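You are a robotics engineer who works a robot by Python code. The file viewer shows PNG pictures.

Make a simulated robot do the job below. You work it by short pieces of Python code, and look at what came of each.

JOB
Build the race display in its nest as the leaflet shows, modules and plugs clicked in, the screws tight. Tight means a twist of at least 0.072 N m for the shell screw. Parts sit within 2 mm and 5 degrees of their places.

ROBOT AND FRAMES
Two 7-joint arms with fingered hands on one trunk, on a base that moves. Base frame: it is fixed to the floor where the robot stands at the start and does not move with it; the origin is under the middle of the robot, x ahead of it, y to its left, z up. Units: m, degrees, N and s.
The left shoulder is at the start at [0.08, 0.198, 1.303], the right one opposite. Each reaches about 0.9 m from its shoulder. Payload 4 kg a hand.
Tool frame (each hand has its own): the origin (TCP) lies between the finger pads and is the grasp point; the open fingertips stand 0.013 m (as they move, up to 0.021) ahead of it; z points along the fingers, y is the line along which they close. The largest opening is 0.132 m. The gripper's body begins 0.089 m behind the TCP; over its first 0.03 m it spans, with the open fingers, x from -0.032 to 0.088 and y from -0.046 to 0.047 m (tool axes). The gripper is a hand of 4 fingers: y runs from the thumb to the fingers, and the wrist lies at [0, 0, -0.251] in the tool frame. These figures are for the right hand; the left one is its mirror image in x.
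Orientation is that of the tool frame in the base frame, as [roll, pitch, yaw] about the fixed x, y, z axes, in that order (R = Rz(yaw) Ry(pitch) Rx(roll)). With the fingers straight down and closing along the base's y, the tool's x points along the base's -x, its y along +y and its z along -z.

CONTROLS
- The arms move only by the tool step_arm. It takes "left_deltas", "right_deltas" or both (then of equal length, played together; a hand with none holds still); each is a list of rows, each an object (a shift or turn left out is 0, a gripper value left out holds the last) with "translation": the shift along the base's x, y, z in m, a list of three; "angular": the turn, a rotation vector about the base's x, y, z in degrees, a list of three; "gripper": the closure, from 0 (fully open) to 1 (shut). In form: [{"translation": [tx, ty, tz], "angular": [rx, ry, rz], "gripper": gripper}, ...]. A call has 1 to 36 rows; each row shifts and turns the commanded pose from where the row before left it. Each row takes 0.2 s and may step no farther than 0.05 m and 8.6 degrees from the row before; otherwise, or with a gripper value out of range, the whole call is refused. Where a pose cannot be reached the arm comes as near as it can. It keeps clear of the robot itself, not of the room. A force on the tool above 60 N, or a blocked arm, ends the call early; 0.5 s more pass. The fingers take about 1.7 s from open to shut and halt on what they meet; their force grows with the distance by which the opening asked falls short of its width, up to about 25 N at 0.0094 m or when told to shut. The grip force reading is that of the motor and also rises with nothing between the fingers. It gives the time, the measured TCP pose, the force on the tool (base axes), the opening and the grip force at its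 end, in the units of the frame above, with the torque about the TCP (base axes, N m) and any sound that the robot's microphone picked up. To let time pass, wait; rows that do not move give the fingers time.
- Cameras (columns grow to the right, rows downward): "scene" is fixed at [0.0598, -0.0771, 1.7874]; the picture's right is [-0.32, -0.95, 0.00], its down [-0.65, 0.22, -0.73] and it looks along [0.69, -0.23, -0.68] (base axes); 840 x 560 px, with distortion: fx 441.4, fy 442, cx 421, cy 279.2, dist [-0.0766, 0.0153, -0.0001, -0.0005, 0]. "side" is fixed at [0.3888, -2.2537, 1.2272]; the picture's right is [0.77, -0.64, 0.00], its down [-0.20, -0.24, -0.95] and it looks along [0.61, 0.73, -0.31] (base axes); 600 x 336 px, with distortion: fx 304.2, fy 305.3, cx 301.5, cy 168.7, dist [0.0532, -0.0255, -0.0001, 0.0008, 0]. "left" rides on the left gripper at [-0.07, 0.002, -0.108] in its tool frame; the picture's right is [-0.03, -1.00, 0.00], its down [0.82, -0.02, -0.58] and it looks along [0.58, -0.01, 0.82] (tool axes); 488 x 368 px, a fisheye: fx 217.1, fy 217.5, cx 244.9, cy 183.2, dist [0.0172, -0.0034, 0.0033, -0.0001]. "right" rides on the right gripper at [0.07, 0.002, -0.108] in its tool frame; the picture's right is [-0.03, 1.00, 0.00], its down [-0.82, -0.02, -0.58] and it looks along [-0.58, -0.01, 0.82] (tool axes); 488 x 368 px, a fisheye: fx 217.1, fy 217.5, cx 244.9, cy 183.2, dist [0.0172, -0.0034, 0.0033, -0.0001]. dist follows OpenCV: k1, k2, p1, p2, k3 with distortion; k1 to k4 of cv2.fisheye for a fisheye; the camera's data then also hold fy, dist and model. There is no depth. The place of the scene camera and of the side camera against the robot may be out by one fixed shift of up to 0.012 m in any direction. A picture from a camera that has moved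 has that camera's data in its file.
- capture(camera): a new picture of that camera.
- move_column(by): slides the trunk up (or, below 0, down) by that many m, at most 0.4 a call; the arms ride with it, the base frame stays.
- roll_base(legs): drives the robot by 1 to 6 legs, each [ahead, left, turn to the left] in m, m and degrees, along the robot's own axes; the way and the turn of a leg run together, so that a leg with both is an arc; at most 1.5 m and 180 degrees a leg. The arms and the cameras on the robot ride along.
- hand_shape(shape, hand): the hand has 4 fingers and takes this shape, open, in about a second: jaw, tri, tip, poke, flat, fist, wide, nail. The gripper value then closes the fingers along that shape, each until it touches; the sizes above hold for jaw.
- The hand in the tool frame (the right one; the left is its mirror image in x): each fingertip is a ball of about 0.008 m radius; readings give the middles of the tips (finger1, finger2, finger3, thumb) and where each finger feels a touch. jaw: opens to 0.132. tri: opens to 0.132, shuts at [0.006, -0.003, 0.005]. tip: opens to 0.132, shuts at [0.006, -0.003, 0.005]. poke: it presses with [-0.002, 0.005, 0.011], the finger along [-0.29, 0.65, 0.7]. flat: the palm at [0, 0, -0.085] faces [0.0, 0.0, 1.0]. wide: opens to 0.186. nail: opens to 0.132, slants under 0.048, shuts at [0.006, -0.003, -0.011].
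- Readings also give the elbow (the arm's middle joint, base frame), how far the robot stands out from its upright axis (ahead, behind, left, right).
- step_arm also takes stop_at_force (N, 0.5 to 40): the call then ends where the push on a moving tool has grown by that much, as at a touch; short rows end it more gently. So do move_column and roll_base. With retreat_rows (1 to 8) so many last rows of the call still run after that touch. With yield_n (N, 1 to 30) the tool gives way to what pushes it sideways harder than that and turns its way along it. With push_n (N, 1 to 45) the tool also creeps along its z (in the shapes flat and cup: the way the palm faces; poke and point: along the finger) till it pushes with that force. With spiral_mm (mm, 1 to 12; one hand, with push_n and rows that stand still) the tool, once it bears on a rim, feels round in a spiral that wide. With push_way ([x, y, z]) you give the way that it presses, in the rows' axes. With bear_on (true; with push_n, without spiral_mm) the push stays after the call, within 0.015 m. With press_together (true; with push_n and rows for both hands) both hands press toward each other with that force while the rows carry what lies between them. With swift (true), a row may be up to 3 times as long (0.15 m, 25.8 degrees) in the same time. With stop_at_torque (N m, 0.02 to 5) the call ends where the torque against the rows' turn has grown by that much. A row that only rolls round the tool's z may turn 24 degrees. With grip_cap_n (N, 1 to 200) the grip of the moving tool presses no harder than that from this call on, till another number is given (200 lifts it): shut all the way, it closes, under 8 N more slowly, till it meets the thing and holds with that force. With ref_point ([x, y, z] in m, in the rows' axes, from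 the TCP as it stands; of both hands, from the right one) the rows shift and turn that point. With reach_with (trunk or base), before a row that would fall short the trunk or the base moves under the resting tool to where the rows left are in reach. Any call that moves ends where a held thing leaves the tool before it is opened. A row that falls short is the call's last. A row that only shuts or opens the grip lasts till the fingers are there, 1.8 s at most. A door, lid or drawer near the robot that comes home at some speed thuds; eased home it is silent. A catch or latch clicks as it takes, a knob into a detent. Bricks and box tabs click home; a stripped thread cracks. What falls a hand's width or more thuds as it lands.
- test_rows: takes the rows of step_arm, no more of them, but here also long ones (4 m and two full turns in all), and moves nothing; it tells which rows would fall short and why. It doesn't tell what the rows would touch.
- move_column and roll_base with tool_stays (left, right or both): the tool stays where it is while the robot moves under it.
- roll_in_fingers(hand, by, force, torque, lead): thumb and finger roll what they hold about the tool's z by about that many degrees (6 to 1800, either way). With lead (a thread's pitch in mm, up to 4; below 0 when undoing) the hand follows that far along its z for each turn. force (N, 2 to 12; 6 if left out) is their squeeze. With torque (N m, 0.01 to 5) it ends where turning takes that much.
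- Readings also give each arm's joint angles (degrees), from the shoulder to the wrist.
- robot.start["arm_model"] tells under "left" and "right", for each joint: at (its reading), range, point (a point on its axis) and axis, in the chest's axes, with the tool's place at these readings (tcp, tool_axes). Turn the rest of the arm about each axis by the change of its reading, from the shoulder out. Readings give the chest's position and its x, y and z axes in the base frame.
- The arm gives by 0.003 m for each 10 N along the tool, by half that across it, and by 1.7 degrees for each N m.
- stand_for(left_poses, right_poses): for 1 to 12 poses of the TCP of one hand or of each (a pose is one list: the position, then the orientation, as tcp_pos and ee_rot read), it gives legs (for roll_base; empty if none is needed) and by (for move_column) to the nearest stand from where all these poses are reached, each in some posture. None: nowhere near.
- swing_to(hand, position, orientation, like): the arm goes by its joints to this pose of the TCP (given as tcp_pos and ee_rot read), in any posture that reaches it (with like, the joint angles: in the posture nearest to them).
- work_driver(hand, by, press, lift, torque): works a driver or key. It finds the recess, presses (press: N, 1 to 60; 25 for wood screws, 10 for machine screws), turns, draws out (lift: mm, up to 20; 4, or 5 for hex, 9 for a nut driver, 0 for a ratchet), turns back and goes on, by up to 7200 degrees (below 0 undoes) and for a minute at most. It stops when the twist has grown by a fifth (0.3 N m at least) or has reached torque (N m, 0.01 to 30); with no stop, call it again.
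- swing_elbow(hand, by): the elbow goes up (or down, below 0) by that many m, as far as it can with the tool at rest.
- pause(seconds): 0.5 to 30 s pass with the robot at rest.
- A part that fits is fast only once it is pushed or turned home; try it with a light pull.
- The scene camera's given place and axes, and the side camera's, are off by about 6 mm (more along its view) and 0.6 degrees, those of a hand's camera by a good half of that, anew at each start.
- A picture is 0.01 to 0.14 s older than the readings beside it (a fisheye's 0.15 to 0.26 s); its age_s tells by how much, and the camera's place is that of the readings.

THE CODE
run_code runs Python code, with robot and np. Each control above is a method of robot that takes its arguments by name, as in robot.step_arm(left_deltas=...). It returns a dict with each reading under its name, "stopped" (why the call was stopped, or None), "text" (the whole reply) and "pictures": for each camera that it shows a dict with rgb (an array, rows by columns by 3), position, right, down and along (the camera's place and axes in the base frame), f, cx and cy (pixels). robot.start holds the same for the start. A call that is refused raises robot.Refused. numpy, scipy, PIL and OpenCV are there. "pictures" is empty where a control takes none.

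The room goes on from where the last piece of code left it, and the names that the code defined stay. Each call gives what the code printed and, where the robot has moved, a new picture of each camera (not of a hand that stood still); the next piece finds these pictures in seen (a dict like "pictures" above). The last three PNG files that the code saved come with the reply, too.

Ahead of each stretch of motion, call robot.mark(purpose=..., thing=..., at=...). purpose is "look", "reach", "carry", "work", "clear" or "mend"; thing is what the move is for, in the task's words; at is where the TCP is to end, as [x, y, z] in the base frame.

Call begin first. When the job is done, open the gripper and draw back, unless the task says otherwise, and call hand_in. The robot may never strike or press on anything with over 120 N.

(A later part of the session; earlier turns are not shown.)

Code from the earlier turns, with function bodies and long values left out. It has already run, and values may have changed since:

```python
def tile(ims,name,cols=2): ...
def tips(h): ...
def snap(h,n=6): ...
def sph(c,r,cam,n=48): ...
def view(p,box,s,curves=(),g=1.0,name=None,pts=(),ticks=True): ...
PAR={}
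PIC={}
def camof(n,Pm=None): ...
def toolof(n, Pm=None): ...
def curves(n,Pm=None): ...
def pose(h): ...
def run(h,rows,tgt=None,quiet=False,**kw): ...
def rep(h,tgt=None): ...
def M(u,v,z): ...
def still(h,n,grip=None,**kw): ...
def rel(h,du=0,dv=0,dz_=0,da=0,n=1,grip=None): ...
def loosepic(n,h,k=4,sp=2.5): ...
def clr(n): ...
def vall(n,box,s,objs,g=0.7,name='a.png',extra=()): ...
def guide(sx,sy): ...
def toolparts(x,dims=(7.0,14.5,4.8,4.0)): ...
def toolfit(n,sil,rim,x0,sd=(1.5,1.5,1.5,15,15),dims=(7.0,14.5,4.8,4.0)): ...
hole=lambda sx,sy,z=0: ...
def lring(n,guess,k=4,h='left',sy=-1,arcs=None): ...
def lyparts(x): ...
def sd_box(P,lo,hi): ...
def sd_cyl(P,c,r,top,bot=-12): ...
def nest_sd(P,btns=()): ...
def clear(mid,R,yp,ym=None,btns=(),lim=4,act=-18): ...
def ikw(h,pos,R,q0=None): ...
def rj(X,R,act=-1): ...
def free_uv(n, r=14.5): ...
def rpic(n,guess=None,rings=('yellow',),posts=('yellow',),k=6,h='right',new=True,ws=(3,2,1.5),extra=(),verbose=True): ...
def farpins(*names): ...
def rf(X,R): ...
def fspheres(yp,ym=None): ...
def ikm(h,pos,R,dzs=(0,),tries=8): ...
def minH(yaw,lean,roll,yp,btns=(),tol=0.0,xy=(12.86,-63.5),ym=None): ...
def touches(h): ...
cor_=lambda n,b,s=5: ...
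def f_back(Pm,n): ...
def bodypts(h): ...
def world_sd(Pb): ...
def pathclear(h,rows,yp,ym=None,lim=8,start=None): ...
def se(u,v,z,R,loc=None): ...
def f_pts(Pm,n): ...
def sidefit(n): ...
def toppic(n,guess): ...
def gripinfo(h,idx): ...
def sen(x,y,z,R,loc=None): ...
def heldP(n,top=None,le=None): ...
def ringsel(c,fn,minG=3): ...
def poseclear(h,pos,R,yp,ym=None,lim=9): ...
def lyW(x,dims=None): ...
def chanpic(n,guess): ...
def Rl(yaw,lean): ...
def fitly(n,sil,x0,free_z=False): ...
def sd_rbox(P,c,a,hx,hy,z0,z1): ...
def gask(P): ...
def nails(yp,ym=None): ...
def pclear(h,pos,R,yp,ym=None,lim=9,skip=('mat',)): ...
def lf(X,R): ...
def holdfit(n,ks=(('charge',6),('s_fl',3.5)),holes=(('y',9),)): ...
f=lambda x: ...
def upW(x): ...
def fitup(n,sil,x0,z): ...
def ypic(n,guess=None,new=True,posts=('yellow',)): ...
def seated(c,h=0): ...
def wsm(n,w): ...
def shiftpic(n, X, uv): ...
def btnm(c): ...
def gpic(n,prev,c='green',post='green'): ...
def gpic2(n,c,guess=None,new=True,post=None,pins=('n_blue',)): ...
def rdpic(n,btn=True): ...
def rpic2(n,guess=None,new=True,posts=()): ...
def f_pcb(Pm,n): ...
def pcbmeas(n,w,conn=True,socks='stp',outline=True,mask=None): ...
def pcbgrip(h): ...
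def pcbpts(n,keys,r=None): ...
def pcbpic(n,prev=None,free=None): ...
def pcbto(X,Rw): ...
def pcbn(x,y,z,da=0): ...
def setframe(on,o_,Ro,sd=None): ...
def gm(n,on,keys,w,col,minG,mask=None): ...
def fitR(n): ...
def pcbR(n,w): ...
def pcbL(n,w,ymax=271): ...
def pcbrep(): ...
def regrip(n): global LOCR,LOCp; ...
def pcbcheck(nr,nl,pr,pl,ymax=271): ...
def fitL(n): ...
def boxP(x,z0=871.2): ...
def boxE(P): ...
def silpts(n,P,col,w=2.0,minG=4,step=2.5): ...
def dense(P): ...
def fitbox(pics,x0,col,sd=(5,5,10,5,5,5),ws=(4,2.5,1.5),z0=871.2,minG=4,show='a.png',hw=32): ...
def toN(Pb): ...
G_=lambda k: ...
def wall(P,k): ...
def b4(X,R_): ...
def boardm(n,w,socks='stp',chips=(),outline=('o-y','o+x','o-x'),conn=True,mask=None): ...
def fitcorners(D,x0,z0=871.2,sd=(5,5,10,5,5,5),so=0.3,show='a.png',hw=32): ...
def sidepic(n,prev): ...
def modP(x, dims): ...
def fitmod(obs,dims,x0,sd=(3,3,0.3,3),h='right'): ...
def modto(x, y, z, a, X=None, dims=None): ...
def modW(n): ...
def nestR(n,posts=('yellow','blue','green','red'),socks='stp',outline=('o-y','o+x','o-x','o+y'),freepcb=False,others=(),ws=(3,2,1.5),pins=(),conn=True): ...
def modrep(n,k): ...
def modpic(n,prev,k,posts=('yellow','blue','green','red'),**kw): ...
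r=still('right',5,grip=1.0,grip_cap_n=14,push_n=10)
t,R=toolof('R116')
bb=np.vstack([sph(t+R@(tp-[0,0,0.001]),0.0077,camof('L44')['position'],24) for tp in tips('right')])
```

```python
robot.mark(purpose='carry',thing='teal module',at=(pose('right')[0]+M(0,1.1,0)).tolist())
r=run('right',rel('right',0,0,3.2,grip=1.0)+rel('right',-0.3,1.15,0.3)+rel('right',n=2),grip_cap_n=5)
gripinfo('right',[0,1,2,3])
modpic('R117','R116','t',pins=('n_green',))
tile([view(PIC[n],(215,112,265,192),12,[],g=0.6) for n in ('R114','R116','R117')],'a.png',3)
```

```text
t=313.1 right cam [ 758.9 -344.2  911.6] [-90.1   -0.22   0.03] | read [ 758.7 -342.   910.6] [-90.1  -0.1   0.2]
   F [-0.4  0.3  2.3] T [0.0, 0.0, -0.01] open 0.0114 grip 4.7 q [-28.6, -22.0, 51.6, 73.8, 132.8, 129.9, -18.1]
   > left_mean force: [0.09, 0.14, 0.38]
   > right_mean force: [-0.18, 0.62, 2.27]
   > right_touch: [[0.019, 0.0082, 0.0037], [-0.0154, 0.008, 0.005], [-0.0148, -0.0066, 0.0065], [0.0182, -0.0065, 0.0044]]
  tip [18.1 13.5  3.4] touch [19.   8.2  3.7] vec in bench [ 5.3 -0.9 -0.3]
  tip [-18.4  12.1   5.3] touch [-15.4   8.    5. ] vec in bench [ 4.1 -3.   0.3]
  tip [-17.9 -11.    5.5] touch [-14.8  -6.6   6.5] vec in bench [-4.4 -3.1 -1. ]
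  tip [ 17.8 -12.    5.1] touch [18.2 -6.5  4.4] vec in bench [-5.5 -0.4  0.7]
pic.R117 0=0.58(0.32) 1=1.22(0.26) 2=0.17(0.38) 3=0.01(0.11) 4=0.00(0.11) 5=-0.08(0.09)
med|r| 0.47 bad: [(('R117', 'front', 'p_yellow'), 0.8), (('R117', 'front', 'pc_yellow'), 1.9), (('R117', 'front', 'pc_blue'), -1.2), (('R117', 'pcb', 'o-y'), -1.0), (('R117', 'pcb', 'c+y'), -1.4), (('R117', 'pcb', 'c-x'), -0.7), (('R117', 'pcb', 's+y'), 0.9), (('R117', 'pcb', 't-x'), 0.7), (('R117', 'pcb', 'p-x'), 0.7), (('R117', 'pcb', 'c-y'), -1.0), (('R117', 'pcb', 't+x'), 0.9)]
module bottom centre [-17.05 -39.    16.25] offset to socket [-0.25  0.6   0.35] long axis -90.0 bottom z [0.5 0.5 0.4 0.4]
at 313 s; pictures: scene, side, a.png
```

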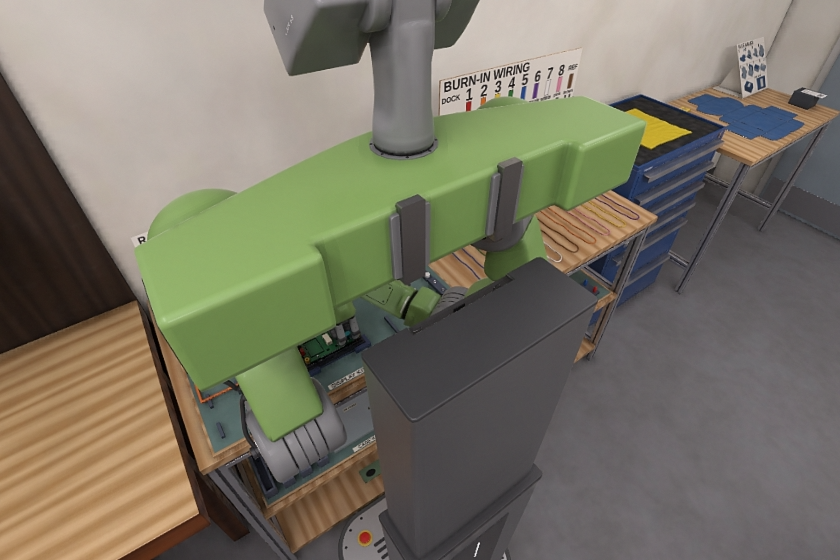

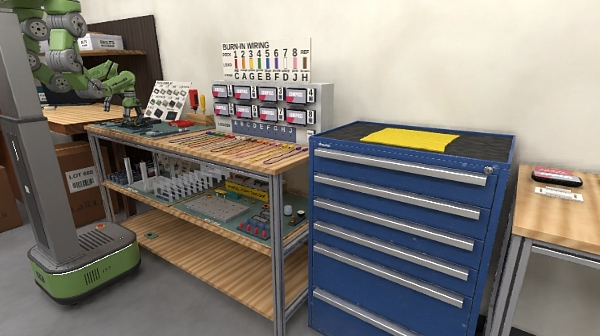

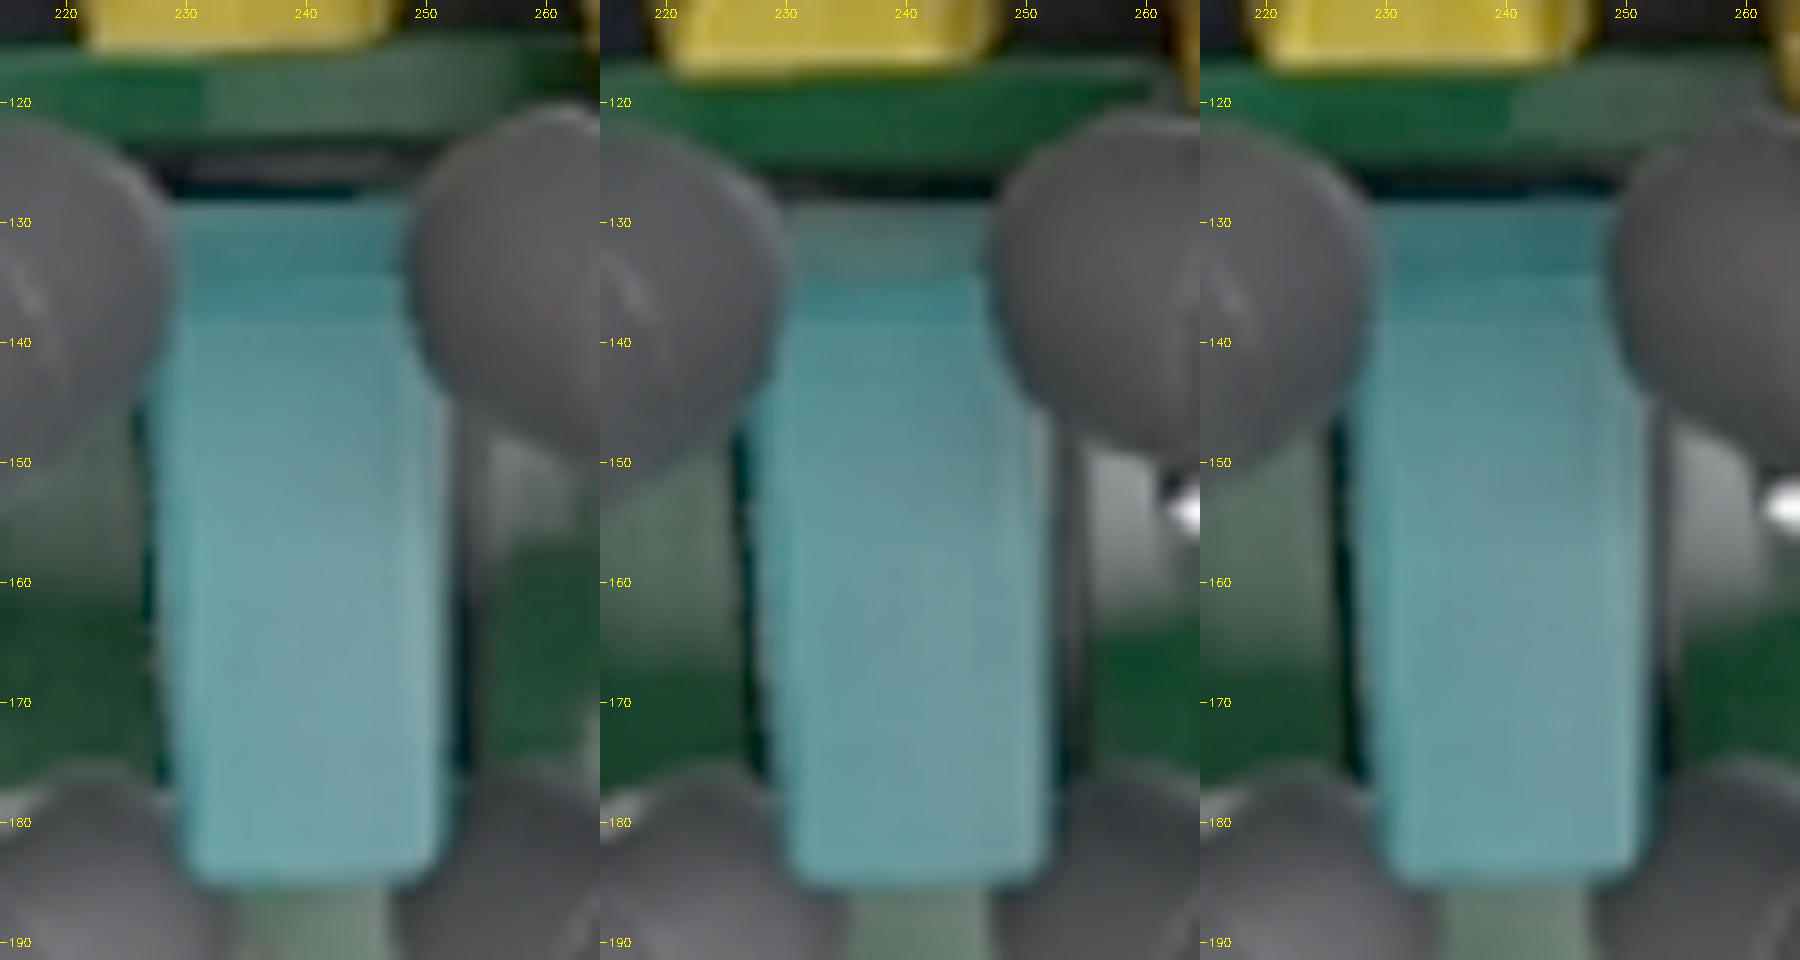

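```python
r=run('right',rel('right',0,0,1.6)+rel('right',n=3))
gripinfo('right',[0,1,2,3])
modpic('R118','R117','t',pins=('n_green',))
tile([view(PIC[n],(215,112,265,192),12,[],g=0.6) for n in ('R114','R117','R118')],'a.png',3)
for n in ('R113','R114','R115','R116','R117','R118'): print(n,np.round(PIC[n]['f32'][112:134,234:244].mean((1,2))).astype(int))
```

```text
t=314.1 right cam [ 758.2 -343.4  912. ] [-90.21  -0.38   0.01] | read [ 758.4 -343.   911.6] [-90.1  -0.2   0.2]
   F [ 0.7 -0.5  0.3] T [0.0, -0.01, -0.02] open 0.0114 grip 4.8 q [-28.8, -21.9, 51.7, 73.7, 132.6, 130.1, -18.1]
   > left_mean force: [0.17, 0.15, -0.24]
   > right_mean force: [-0.13, -0.06, 0.04]
   > right_touch: [[0.018, 0.0078, 0.0043], [-0.0145, 0.0078, 0.0048], [-0.0136, -0.0048, 0.0055], [0.0182, -0.0053, 0.0042]]
  tip [18.1 13.5  3.4] touch [18.   7.8  4.3] vec in bench [ 5.7  0.1 -0.9]
  tip [-18.4  12.1   5.3] touch [-14.5   7.8   4.8] vec in bench [ 4.3 -3.9  0.5]
  tip [-17.9 -11.    5.5] touch [-13.6  -4.8   5.5] vec in bench [-6.2 -4.3  0. ]
  tip [ 17.8 -12.    5.1] touch [18.2 -5.3  4.2] vec in bench [-6.7 -0.4  0.9]
pic.R118 0=1.15(0.31) 1=1.34(0.25) 2=0.46(0.36) 3=0.01(0.10) 4=-0.01(0.11) 5=-0.09(0.08)
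med|r| 0.56 bad: [(('R118', 'front', 'p_yellow'), 0.6), (('R118', 'front', 'pc_yellow'), 1.5), (('R118', 'front', 'pc_blue'), -1.3), (('R118', 'pcb', 'o-y'), -0.9), (('R118', 'pcb', 'o+y'), -0.9), (('R118', 'pcb', 's+y'), 0.6), (('R118', 'pcb', 'p+y'), 0.8), (('R118', 'pcb', 'p-x'), 0.6), (('R118', 'pcb', 'c-x'), -0.6), (('R118', 'pcb', 'c-y'), -1.0), (('R118', 'pcb', 't+x'), 1.1), (('R118', 'pcb', 't-y'), -1.4)]
module bottom centre [-17.2  -38.2   16.92] offset to socket [-0.4   1.4   1.03] long axis -90.17 bottom z [1.2 1.3 1.  1. ]
R113 [31 33 34 35 37 22 17 24 31 28 27 26 26 26 26 26 29 59 62 60 60 60]
R114 [94 94 94 82 41 37 39 39 39 39 37 16 14 22 22  9 12 54 60 58 58 58]
R115 [ 97  97  98 101  98  54  26  19  21  21  20  21  19  14   9   6   9  41  47  48  50  51]
R116 [ 92  94  95  99 109  53  23  18  20  21  20  20  20  14   7   4  10  37  45  49  52  54]
R117 [ 96  96  98 100  98  53  27  22  24  24  24  23  18  12   7   6  12  42  49  50  50  50]
R118 [92 94 91 70 38 36 37 36 36 36 31 16 12 12 10  8 21 45 49 50 51 52]
at 314 s; pictures: scene, side, a.png
```

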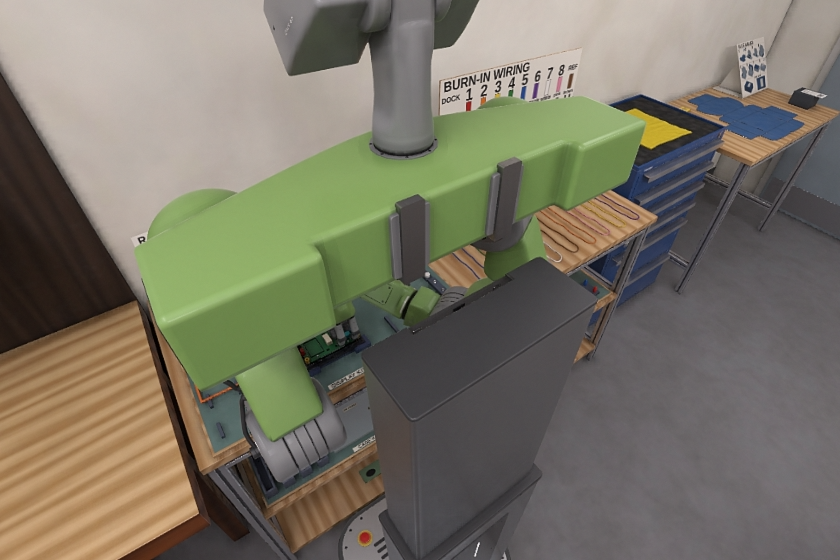

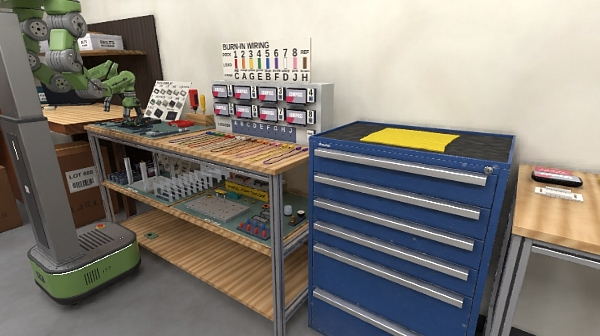

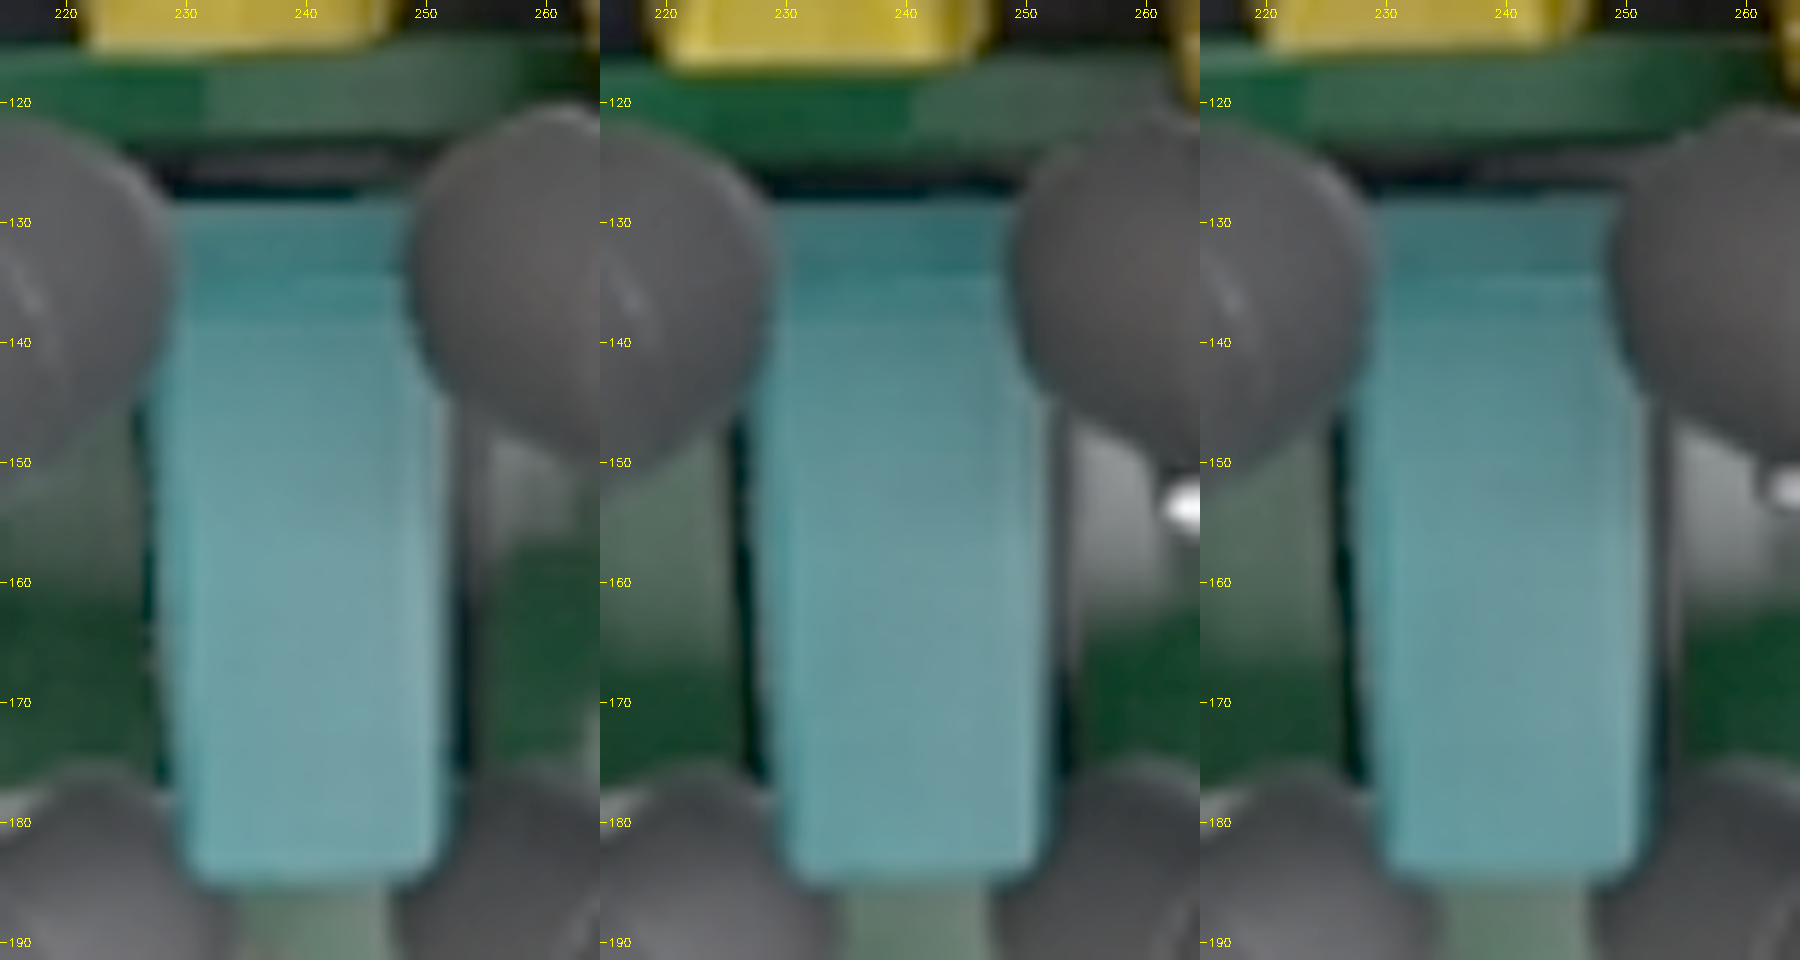

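```python
import inspect
from PIL import Image
import cv2
a=snap('right',3)['rgb']; b=snap('left',3)['rgb']
s=robot.capture(camera='scene')['pictures']['scene']['rgb']
Image.fromarray(cv2.resize(a,None,fx=3,fy=3,interpolation=cv2.INTER_CUBIC)).save('r.png')
Image.fromarray(cv2.resize(b,None,fx=3,fy=3,interpolation=cv2.INTER_CUBIC)).save('l.png')
Image.fromarray(cv2.resize(s,None,fx=2,fy=2,interpolation=cv2.INTER_CUBIC)).save('s.png')
rep('right')
```

```text
t=314.1 right cam [ 759.8 -342.4  912.5] [-90.29  -0.38   0.03] | read [ 758.4 -343.   911.6] [-90.1  -0.2   0.2]
   F [ 0.7 -0.5  0.3] T [0.0, -0.01, -0.02] open 0.0114 grip 4.8 q [-28.8, -21.9, 51.7, 73.7, 132.6, 130.1, -18.1]
   > left_mean force: [0.17, 0.15, -0.24]
   > right_mean force: [-0.13, -0.06, 0.04]
   > right_touch: [[0.018, 0.0078, 0.0043], [-0.0145, 0.0078, 0.0048], [-0.0136, -0.0048, 0.0055], [0.0182, -0.0053, 0.0042]]
at 314 s; pictures: r.png, l.png, s.png
```

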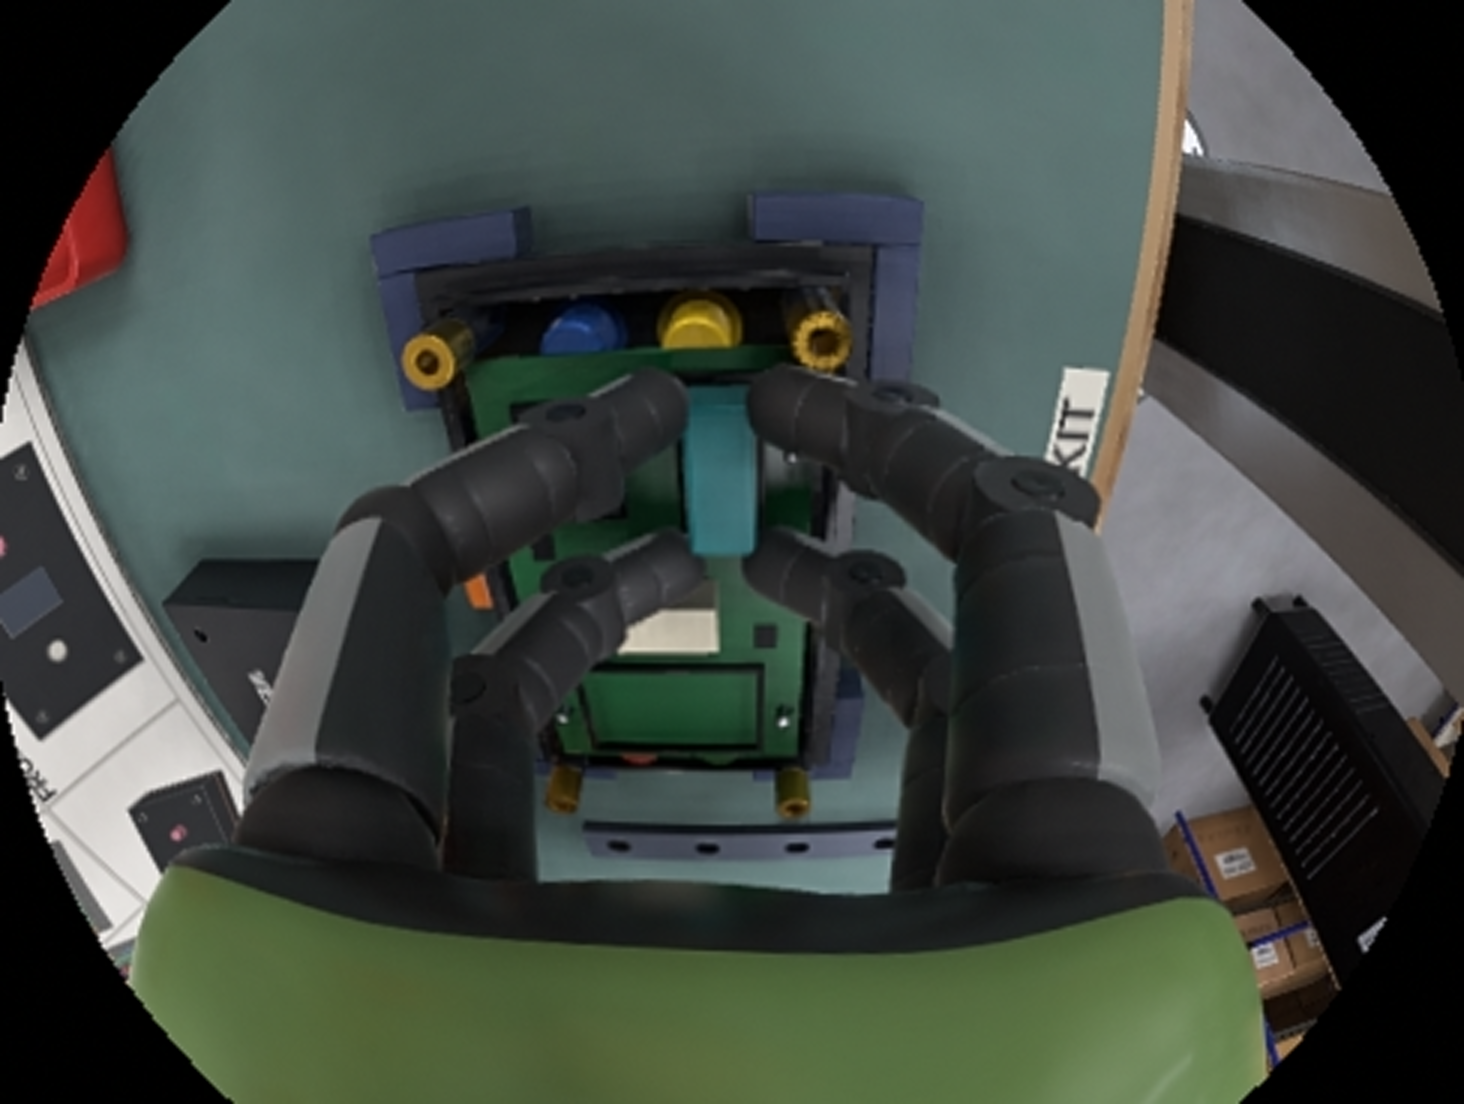

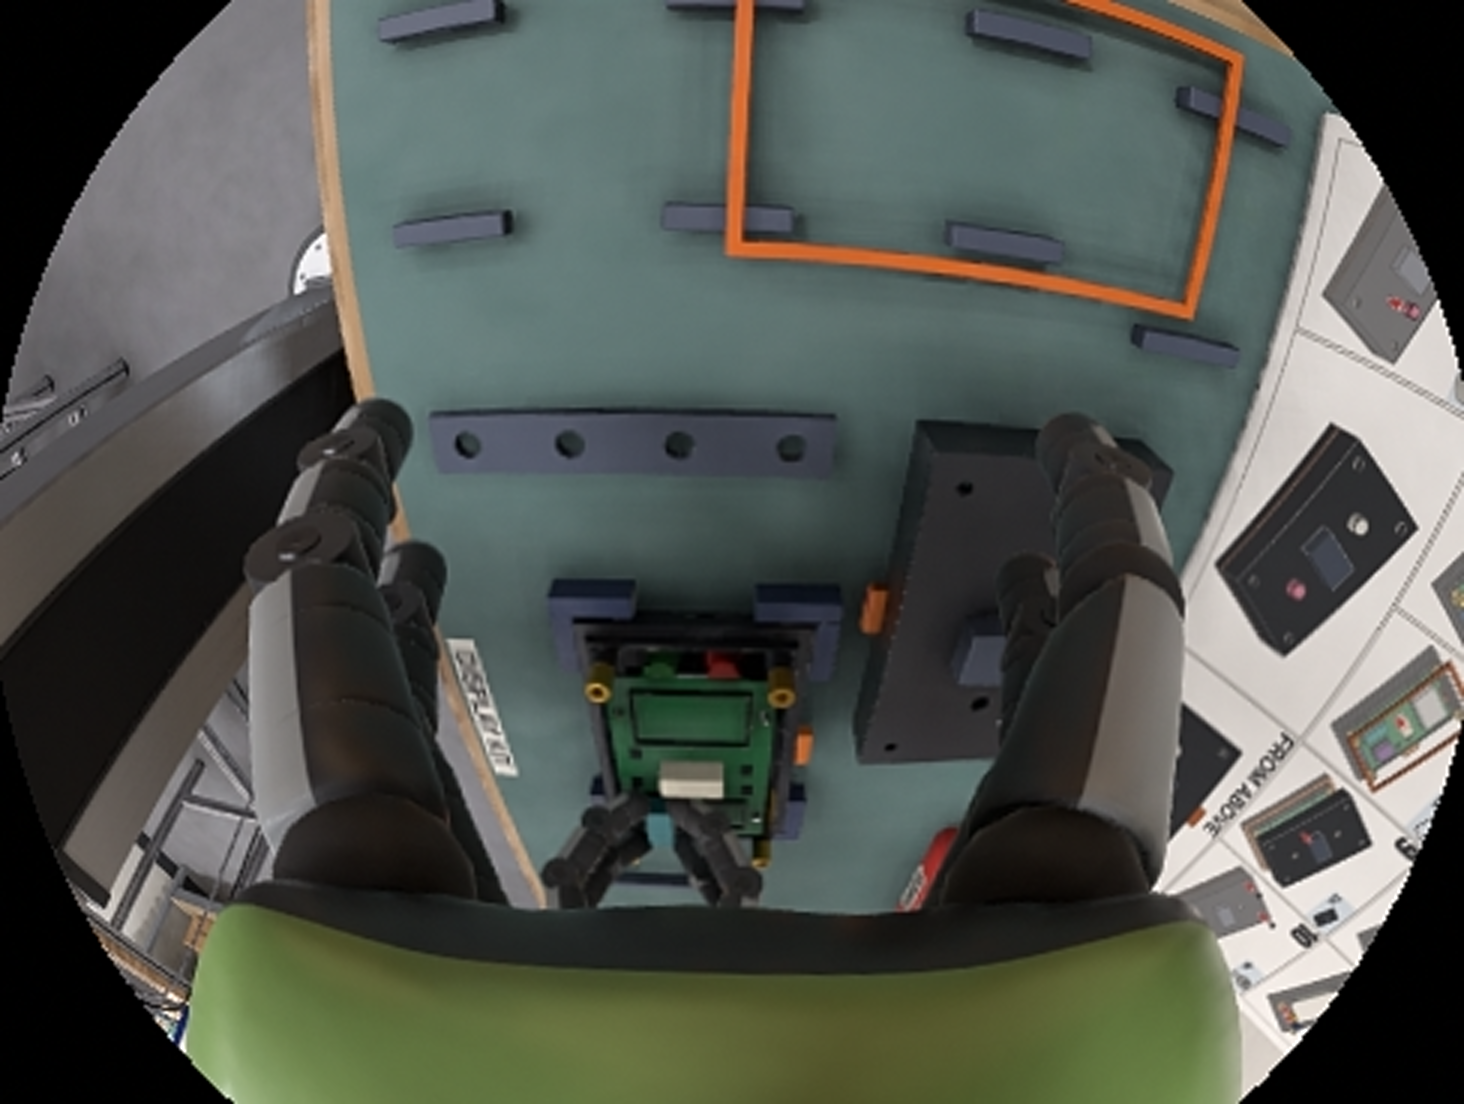

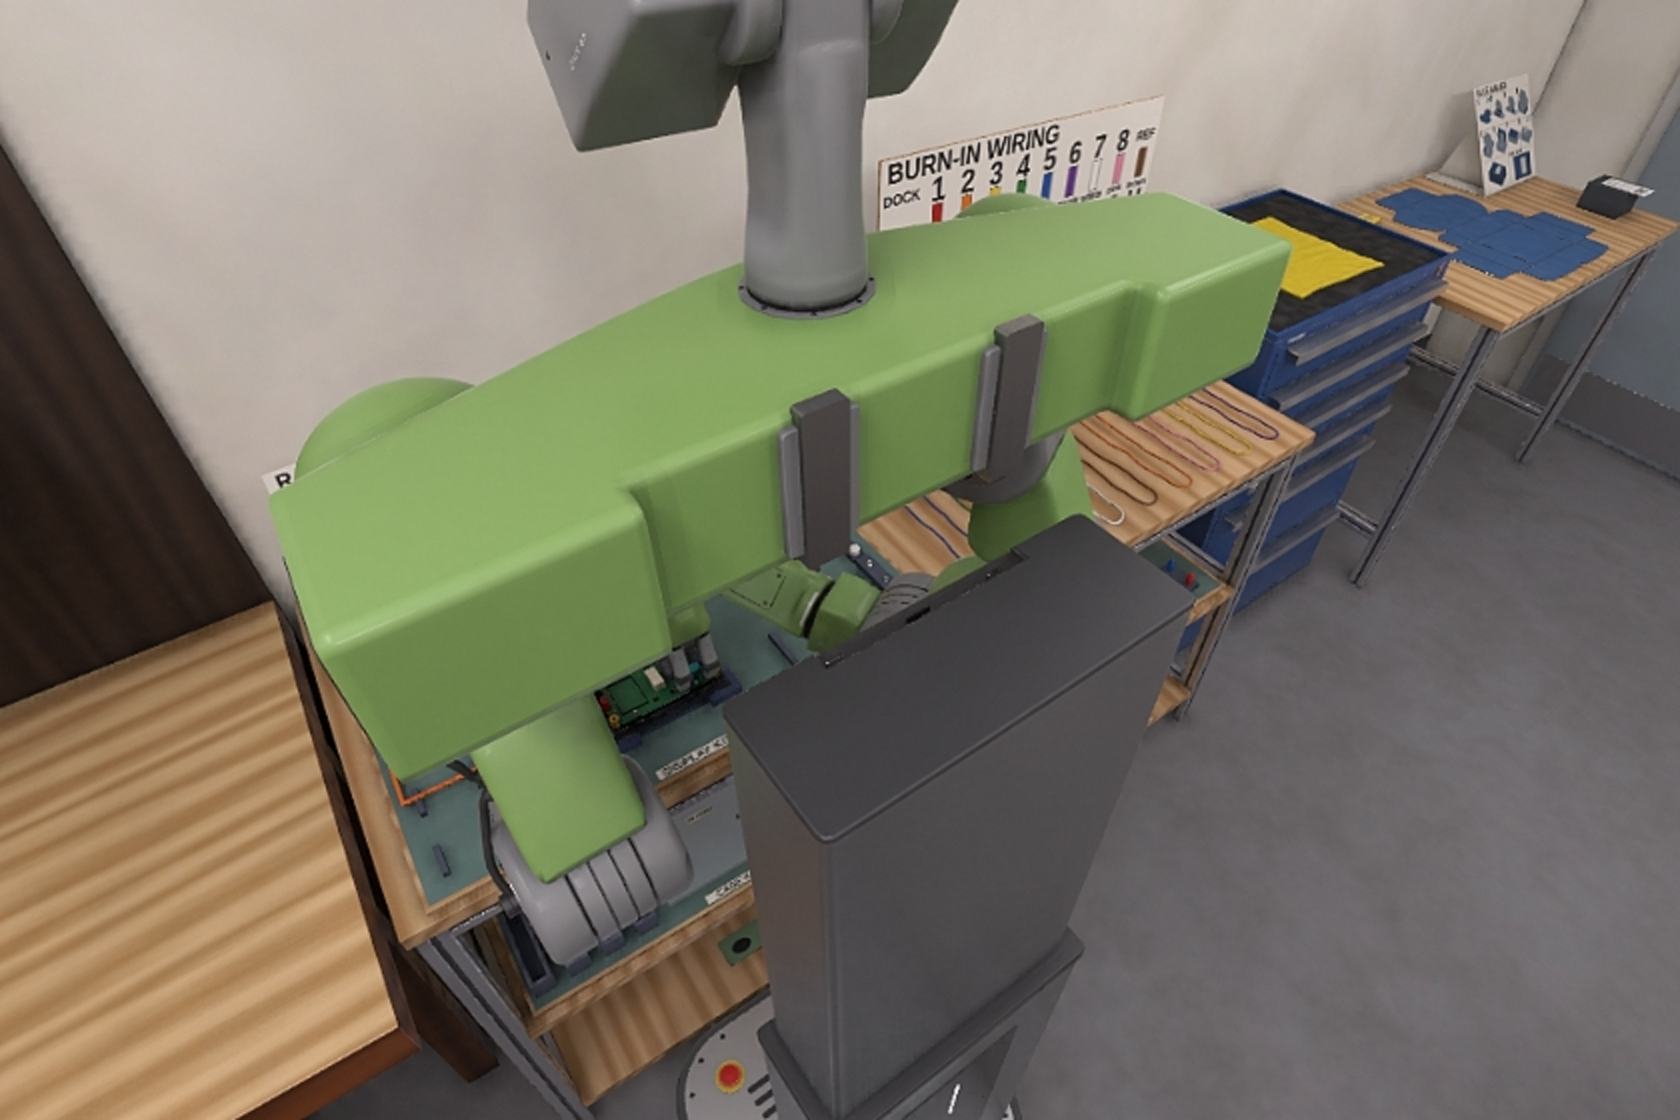

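```python
q=camof('R118')
a=view(q,(205,105,275,200),11,[],g=0.55)
ql=camof('L44') 
b=view(snap('left',6),(190,245,260,300),11,[],g=0.6)
tile([a,b],'a.png')
```

```text
at 314 s; pictures: a.png
```

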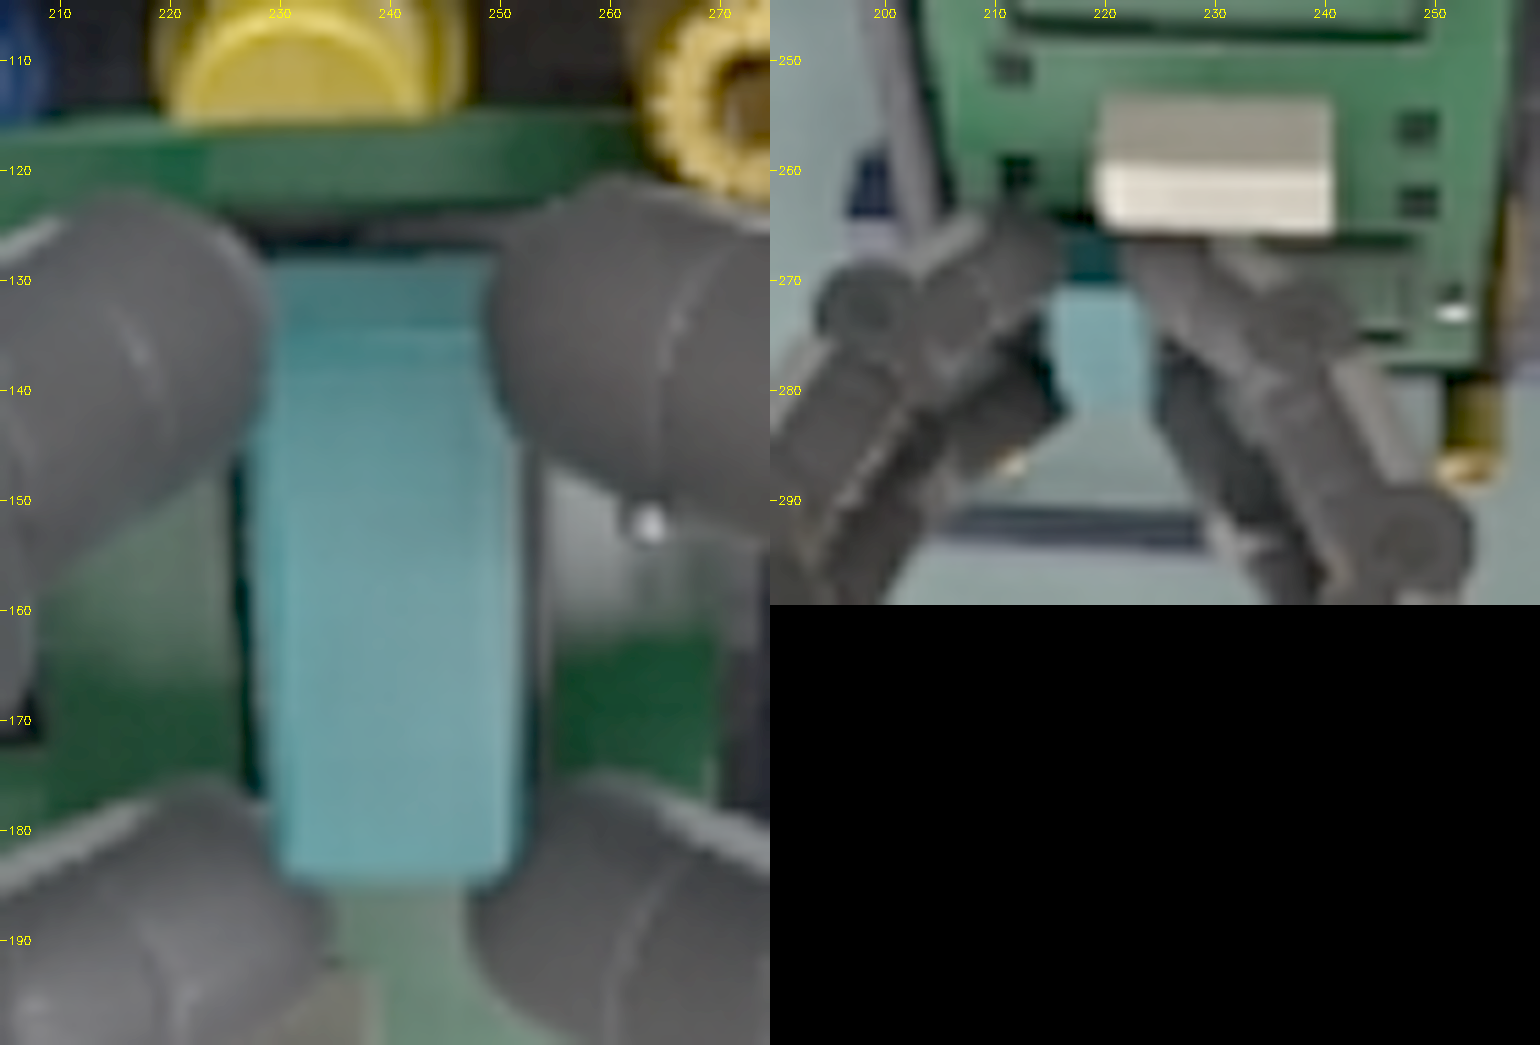

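```python
robot.mark(purpose='carry',thing='teal module',at=(pose('right')[0]+[0,0,-0.001]).round(4).tolist())
r=run('right',rel('right',0,0,-1.0,n=2)+rel('right',n=2),None,stop_at_force=2)
a=view(snap('right',4),(205,105,275,200),9,[],g=0.55)
tile([a,view(q,(205,105,275,200),9,[],g=0.55)],'a.png')
```

```text
t=315.1 right cam [ 757.9 -343.3  911.6] [-90.21  -0.38   0.06] | read [ 758.  -343.   911.2] [-90.1  -0.2   0.2]
   F [1.3 0.1 0.8] T [0.03, -0.01, 0.01] open 0.0115 grip 5.0 q [-28.8, -22.0, 51.6, 73.8, 132.7, 130.0, -17.9]
   > left_mean force: [-0.04, -0.06, 0.39]
   > right_mean force: [-0.14, -0.25, 0.83]
   > right_touch: [[0.0177, 0.0083, 0.0045], [-0.0136, 0.0083, 0.0051], [-0.0127, -0.0064, 0.0063], [0.0177, -0.0058, 0.0054]]
at 315 s; pictures: scene, side, a.png
```

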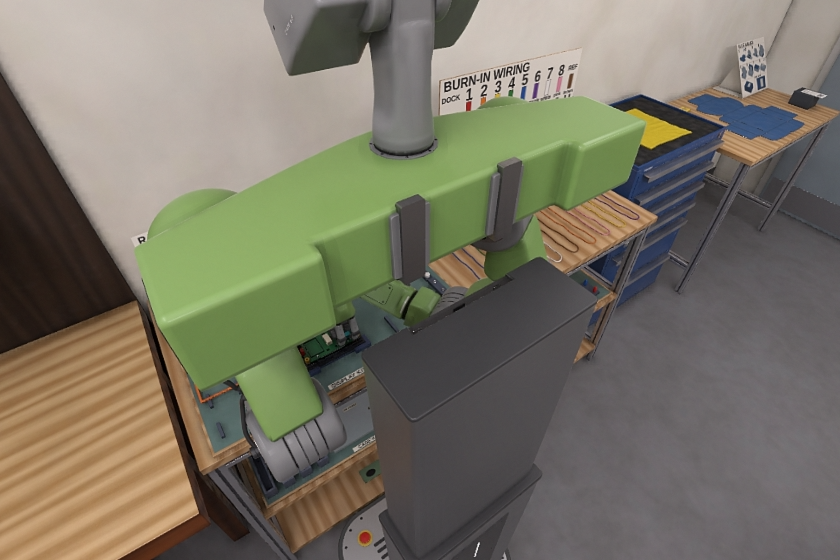

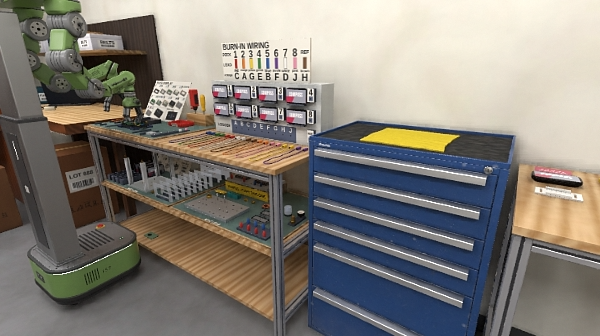

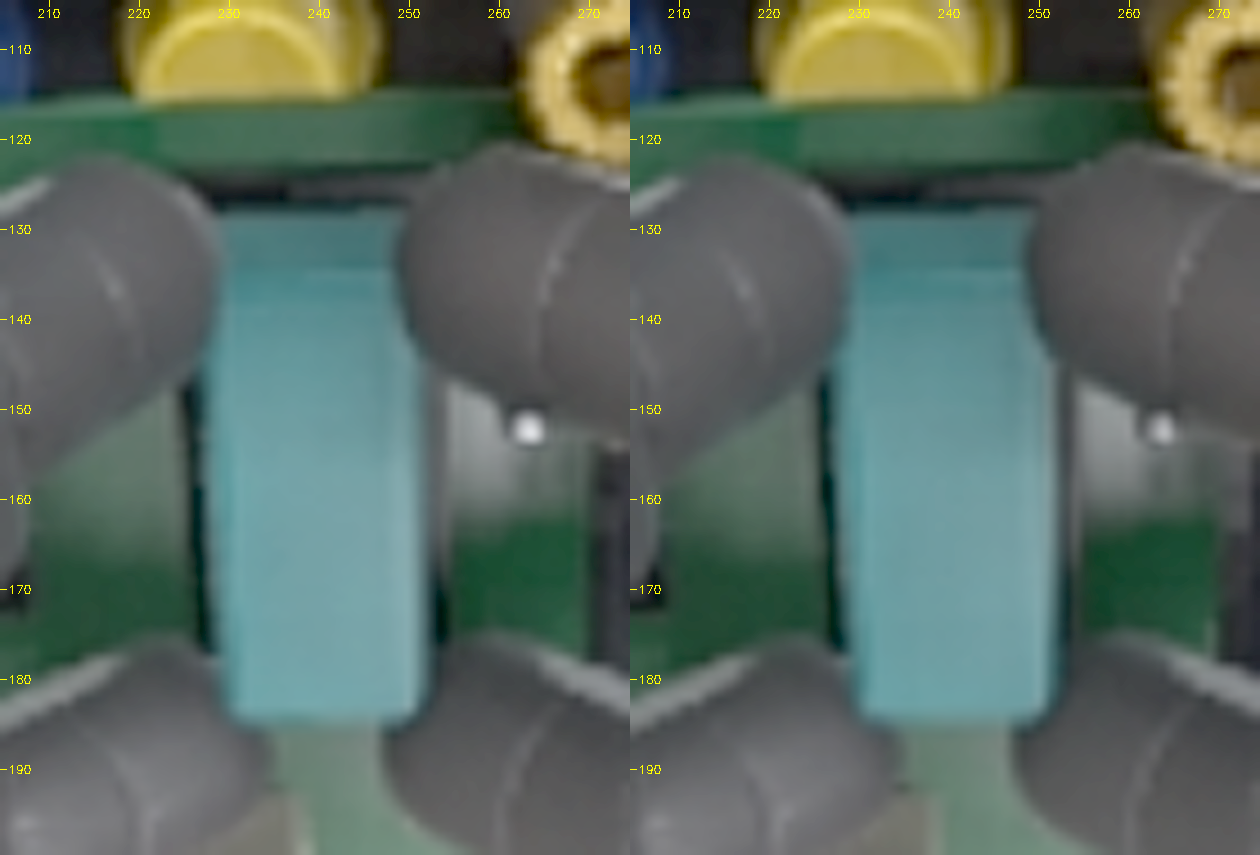

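```python
robot.mark(purpose='carry',thing='teal module',at=pose('right')[0].round(4).tolist())
r=run('right',rel('right',n=1,grip=0.89)+rel('right',n=1,grip=0.85)+rel('right',n=2),None)
p1=snap('right',6)
a=view(p1,(205,105,275,200),9,[],g=0.55)
b=view(snap('left',6),(190,245,260,300),9,[],g=0.6)
tile([a,b],'a.png')
```

```text
t=316.6 right cam [ 758.8 -343.5  910.3] [-90.08  -0.34   0.09] | read [ 757.6 -343.   910.2] [-90.1  -0.2   0.2]
   F [-0.1 -0.8 -0.1] T [-0.01, 0.03, -0.02] open 0.0207 grip 0.0 q [-28.8, -22.0, 51.5, 73.8, 132.7, 129.9, -17.9]
   > left_mean force: [-0.15, -0.15, 0.06]
   > right_mean force: [0.12, -0.03, 0.55]
at 317 s; pictures: scene, right, side, a.png
```

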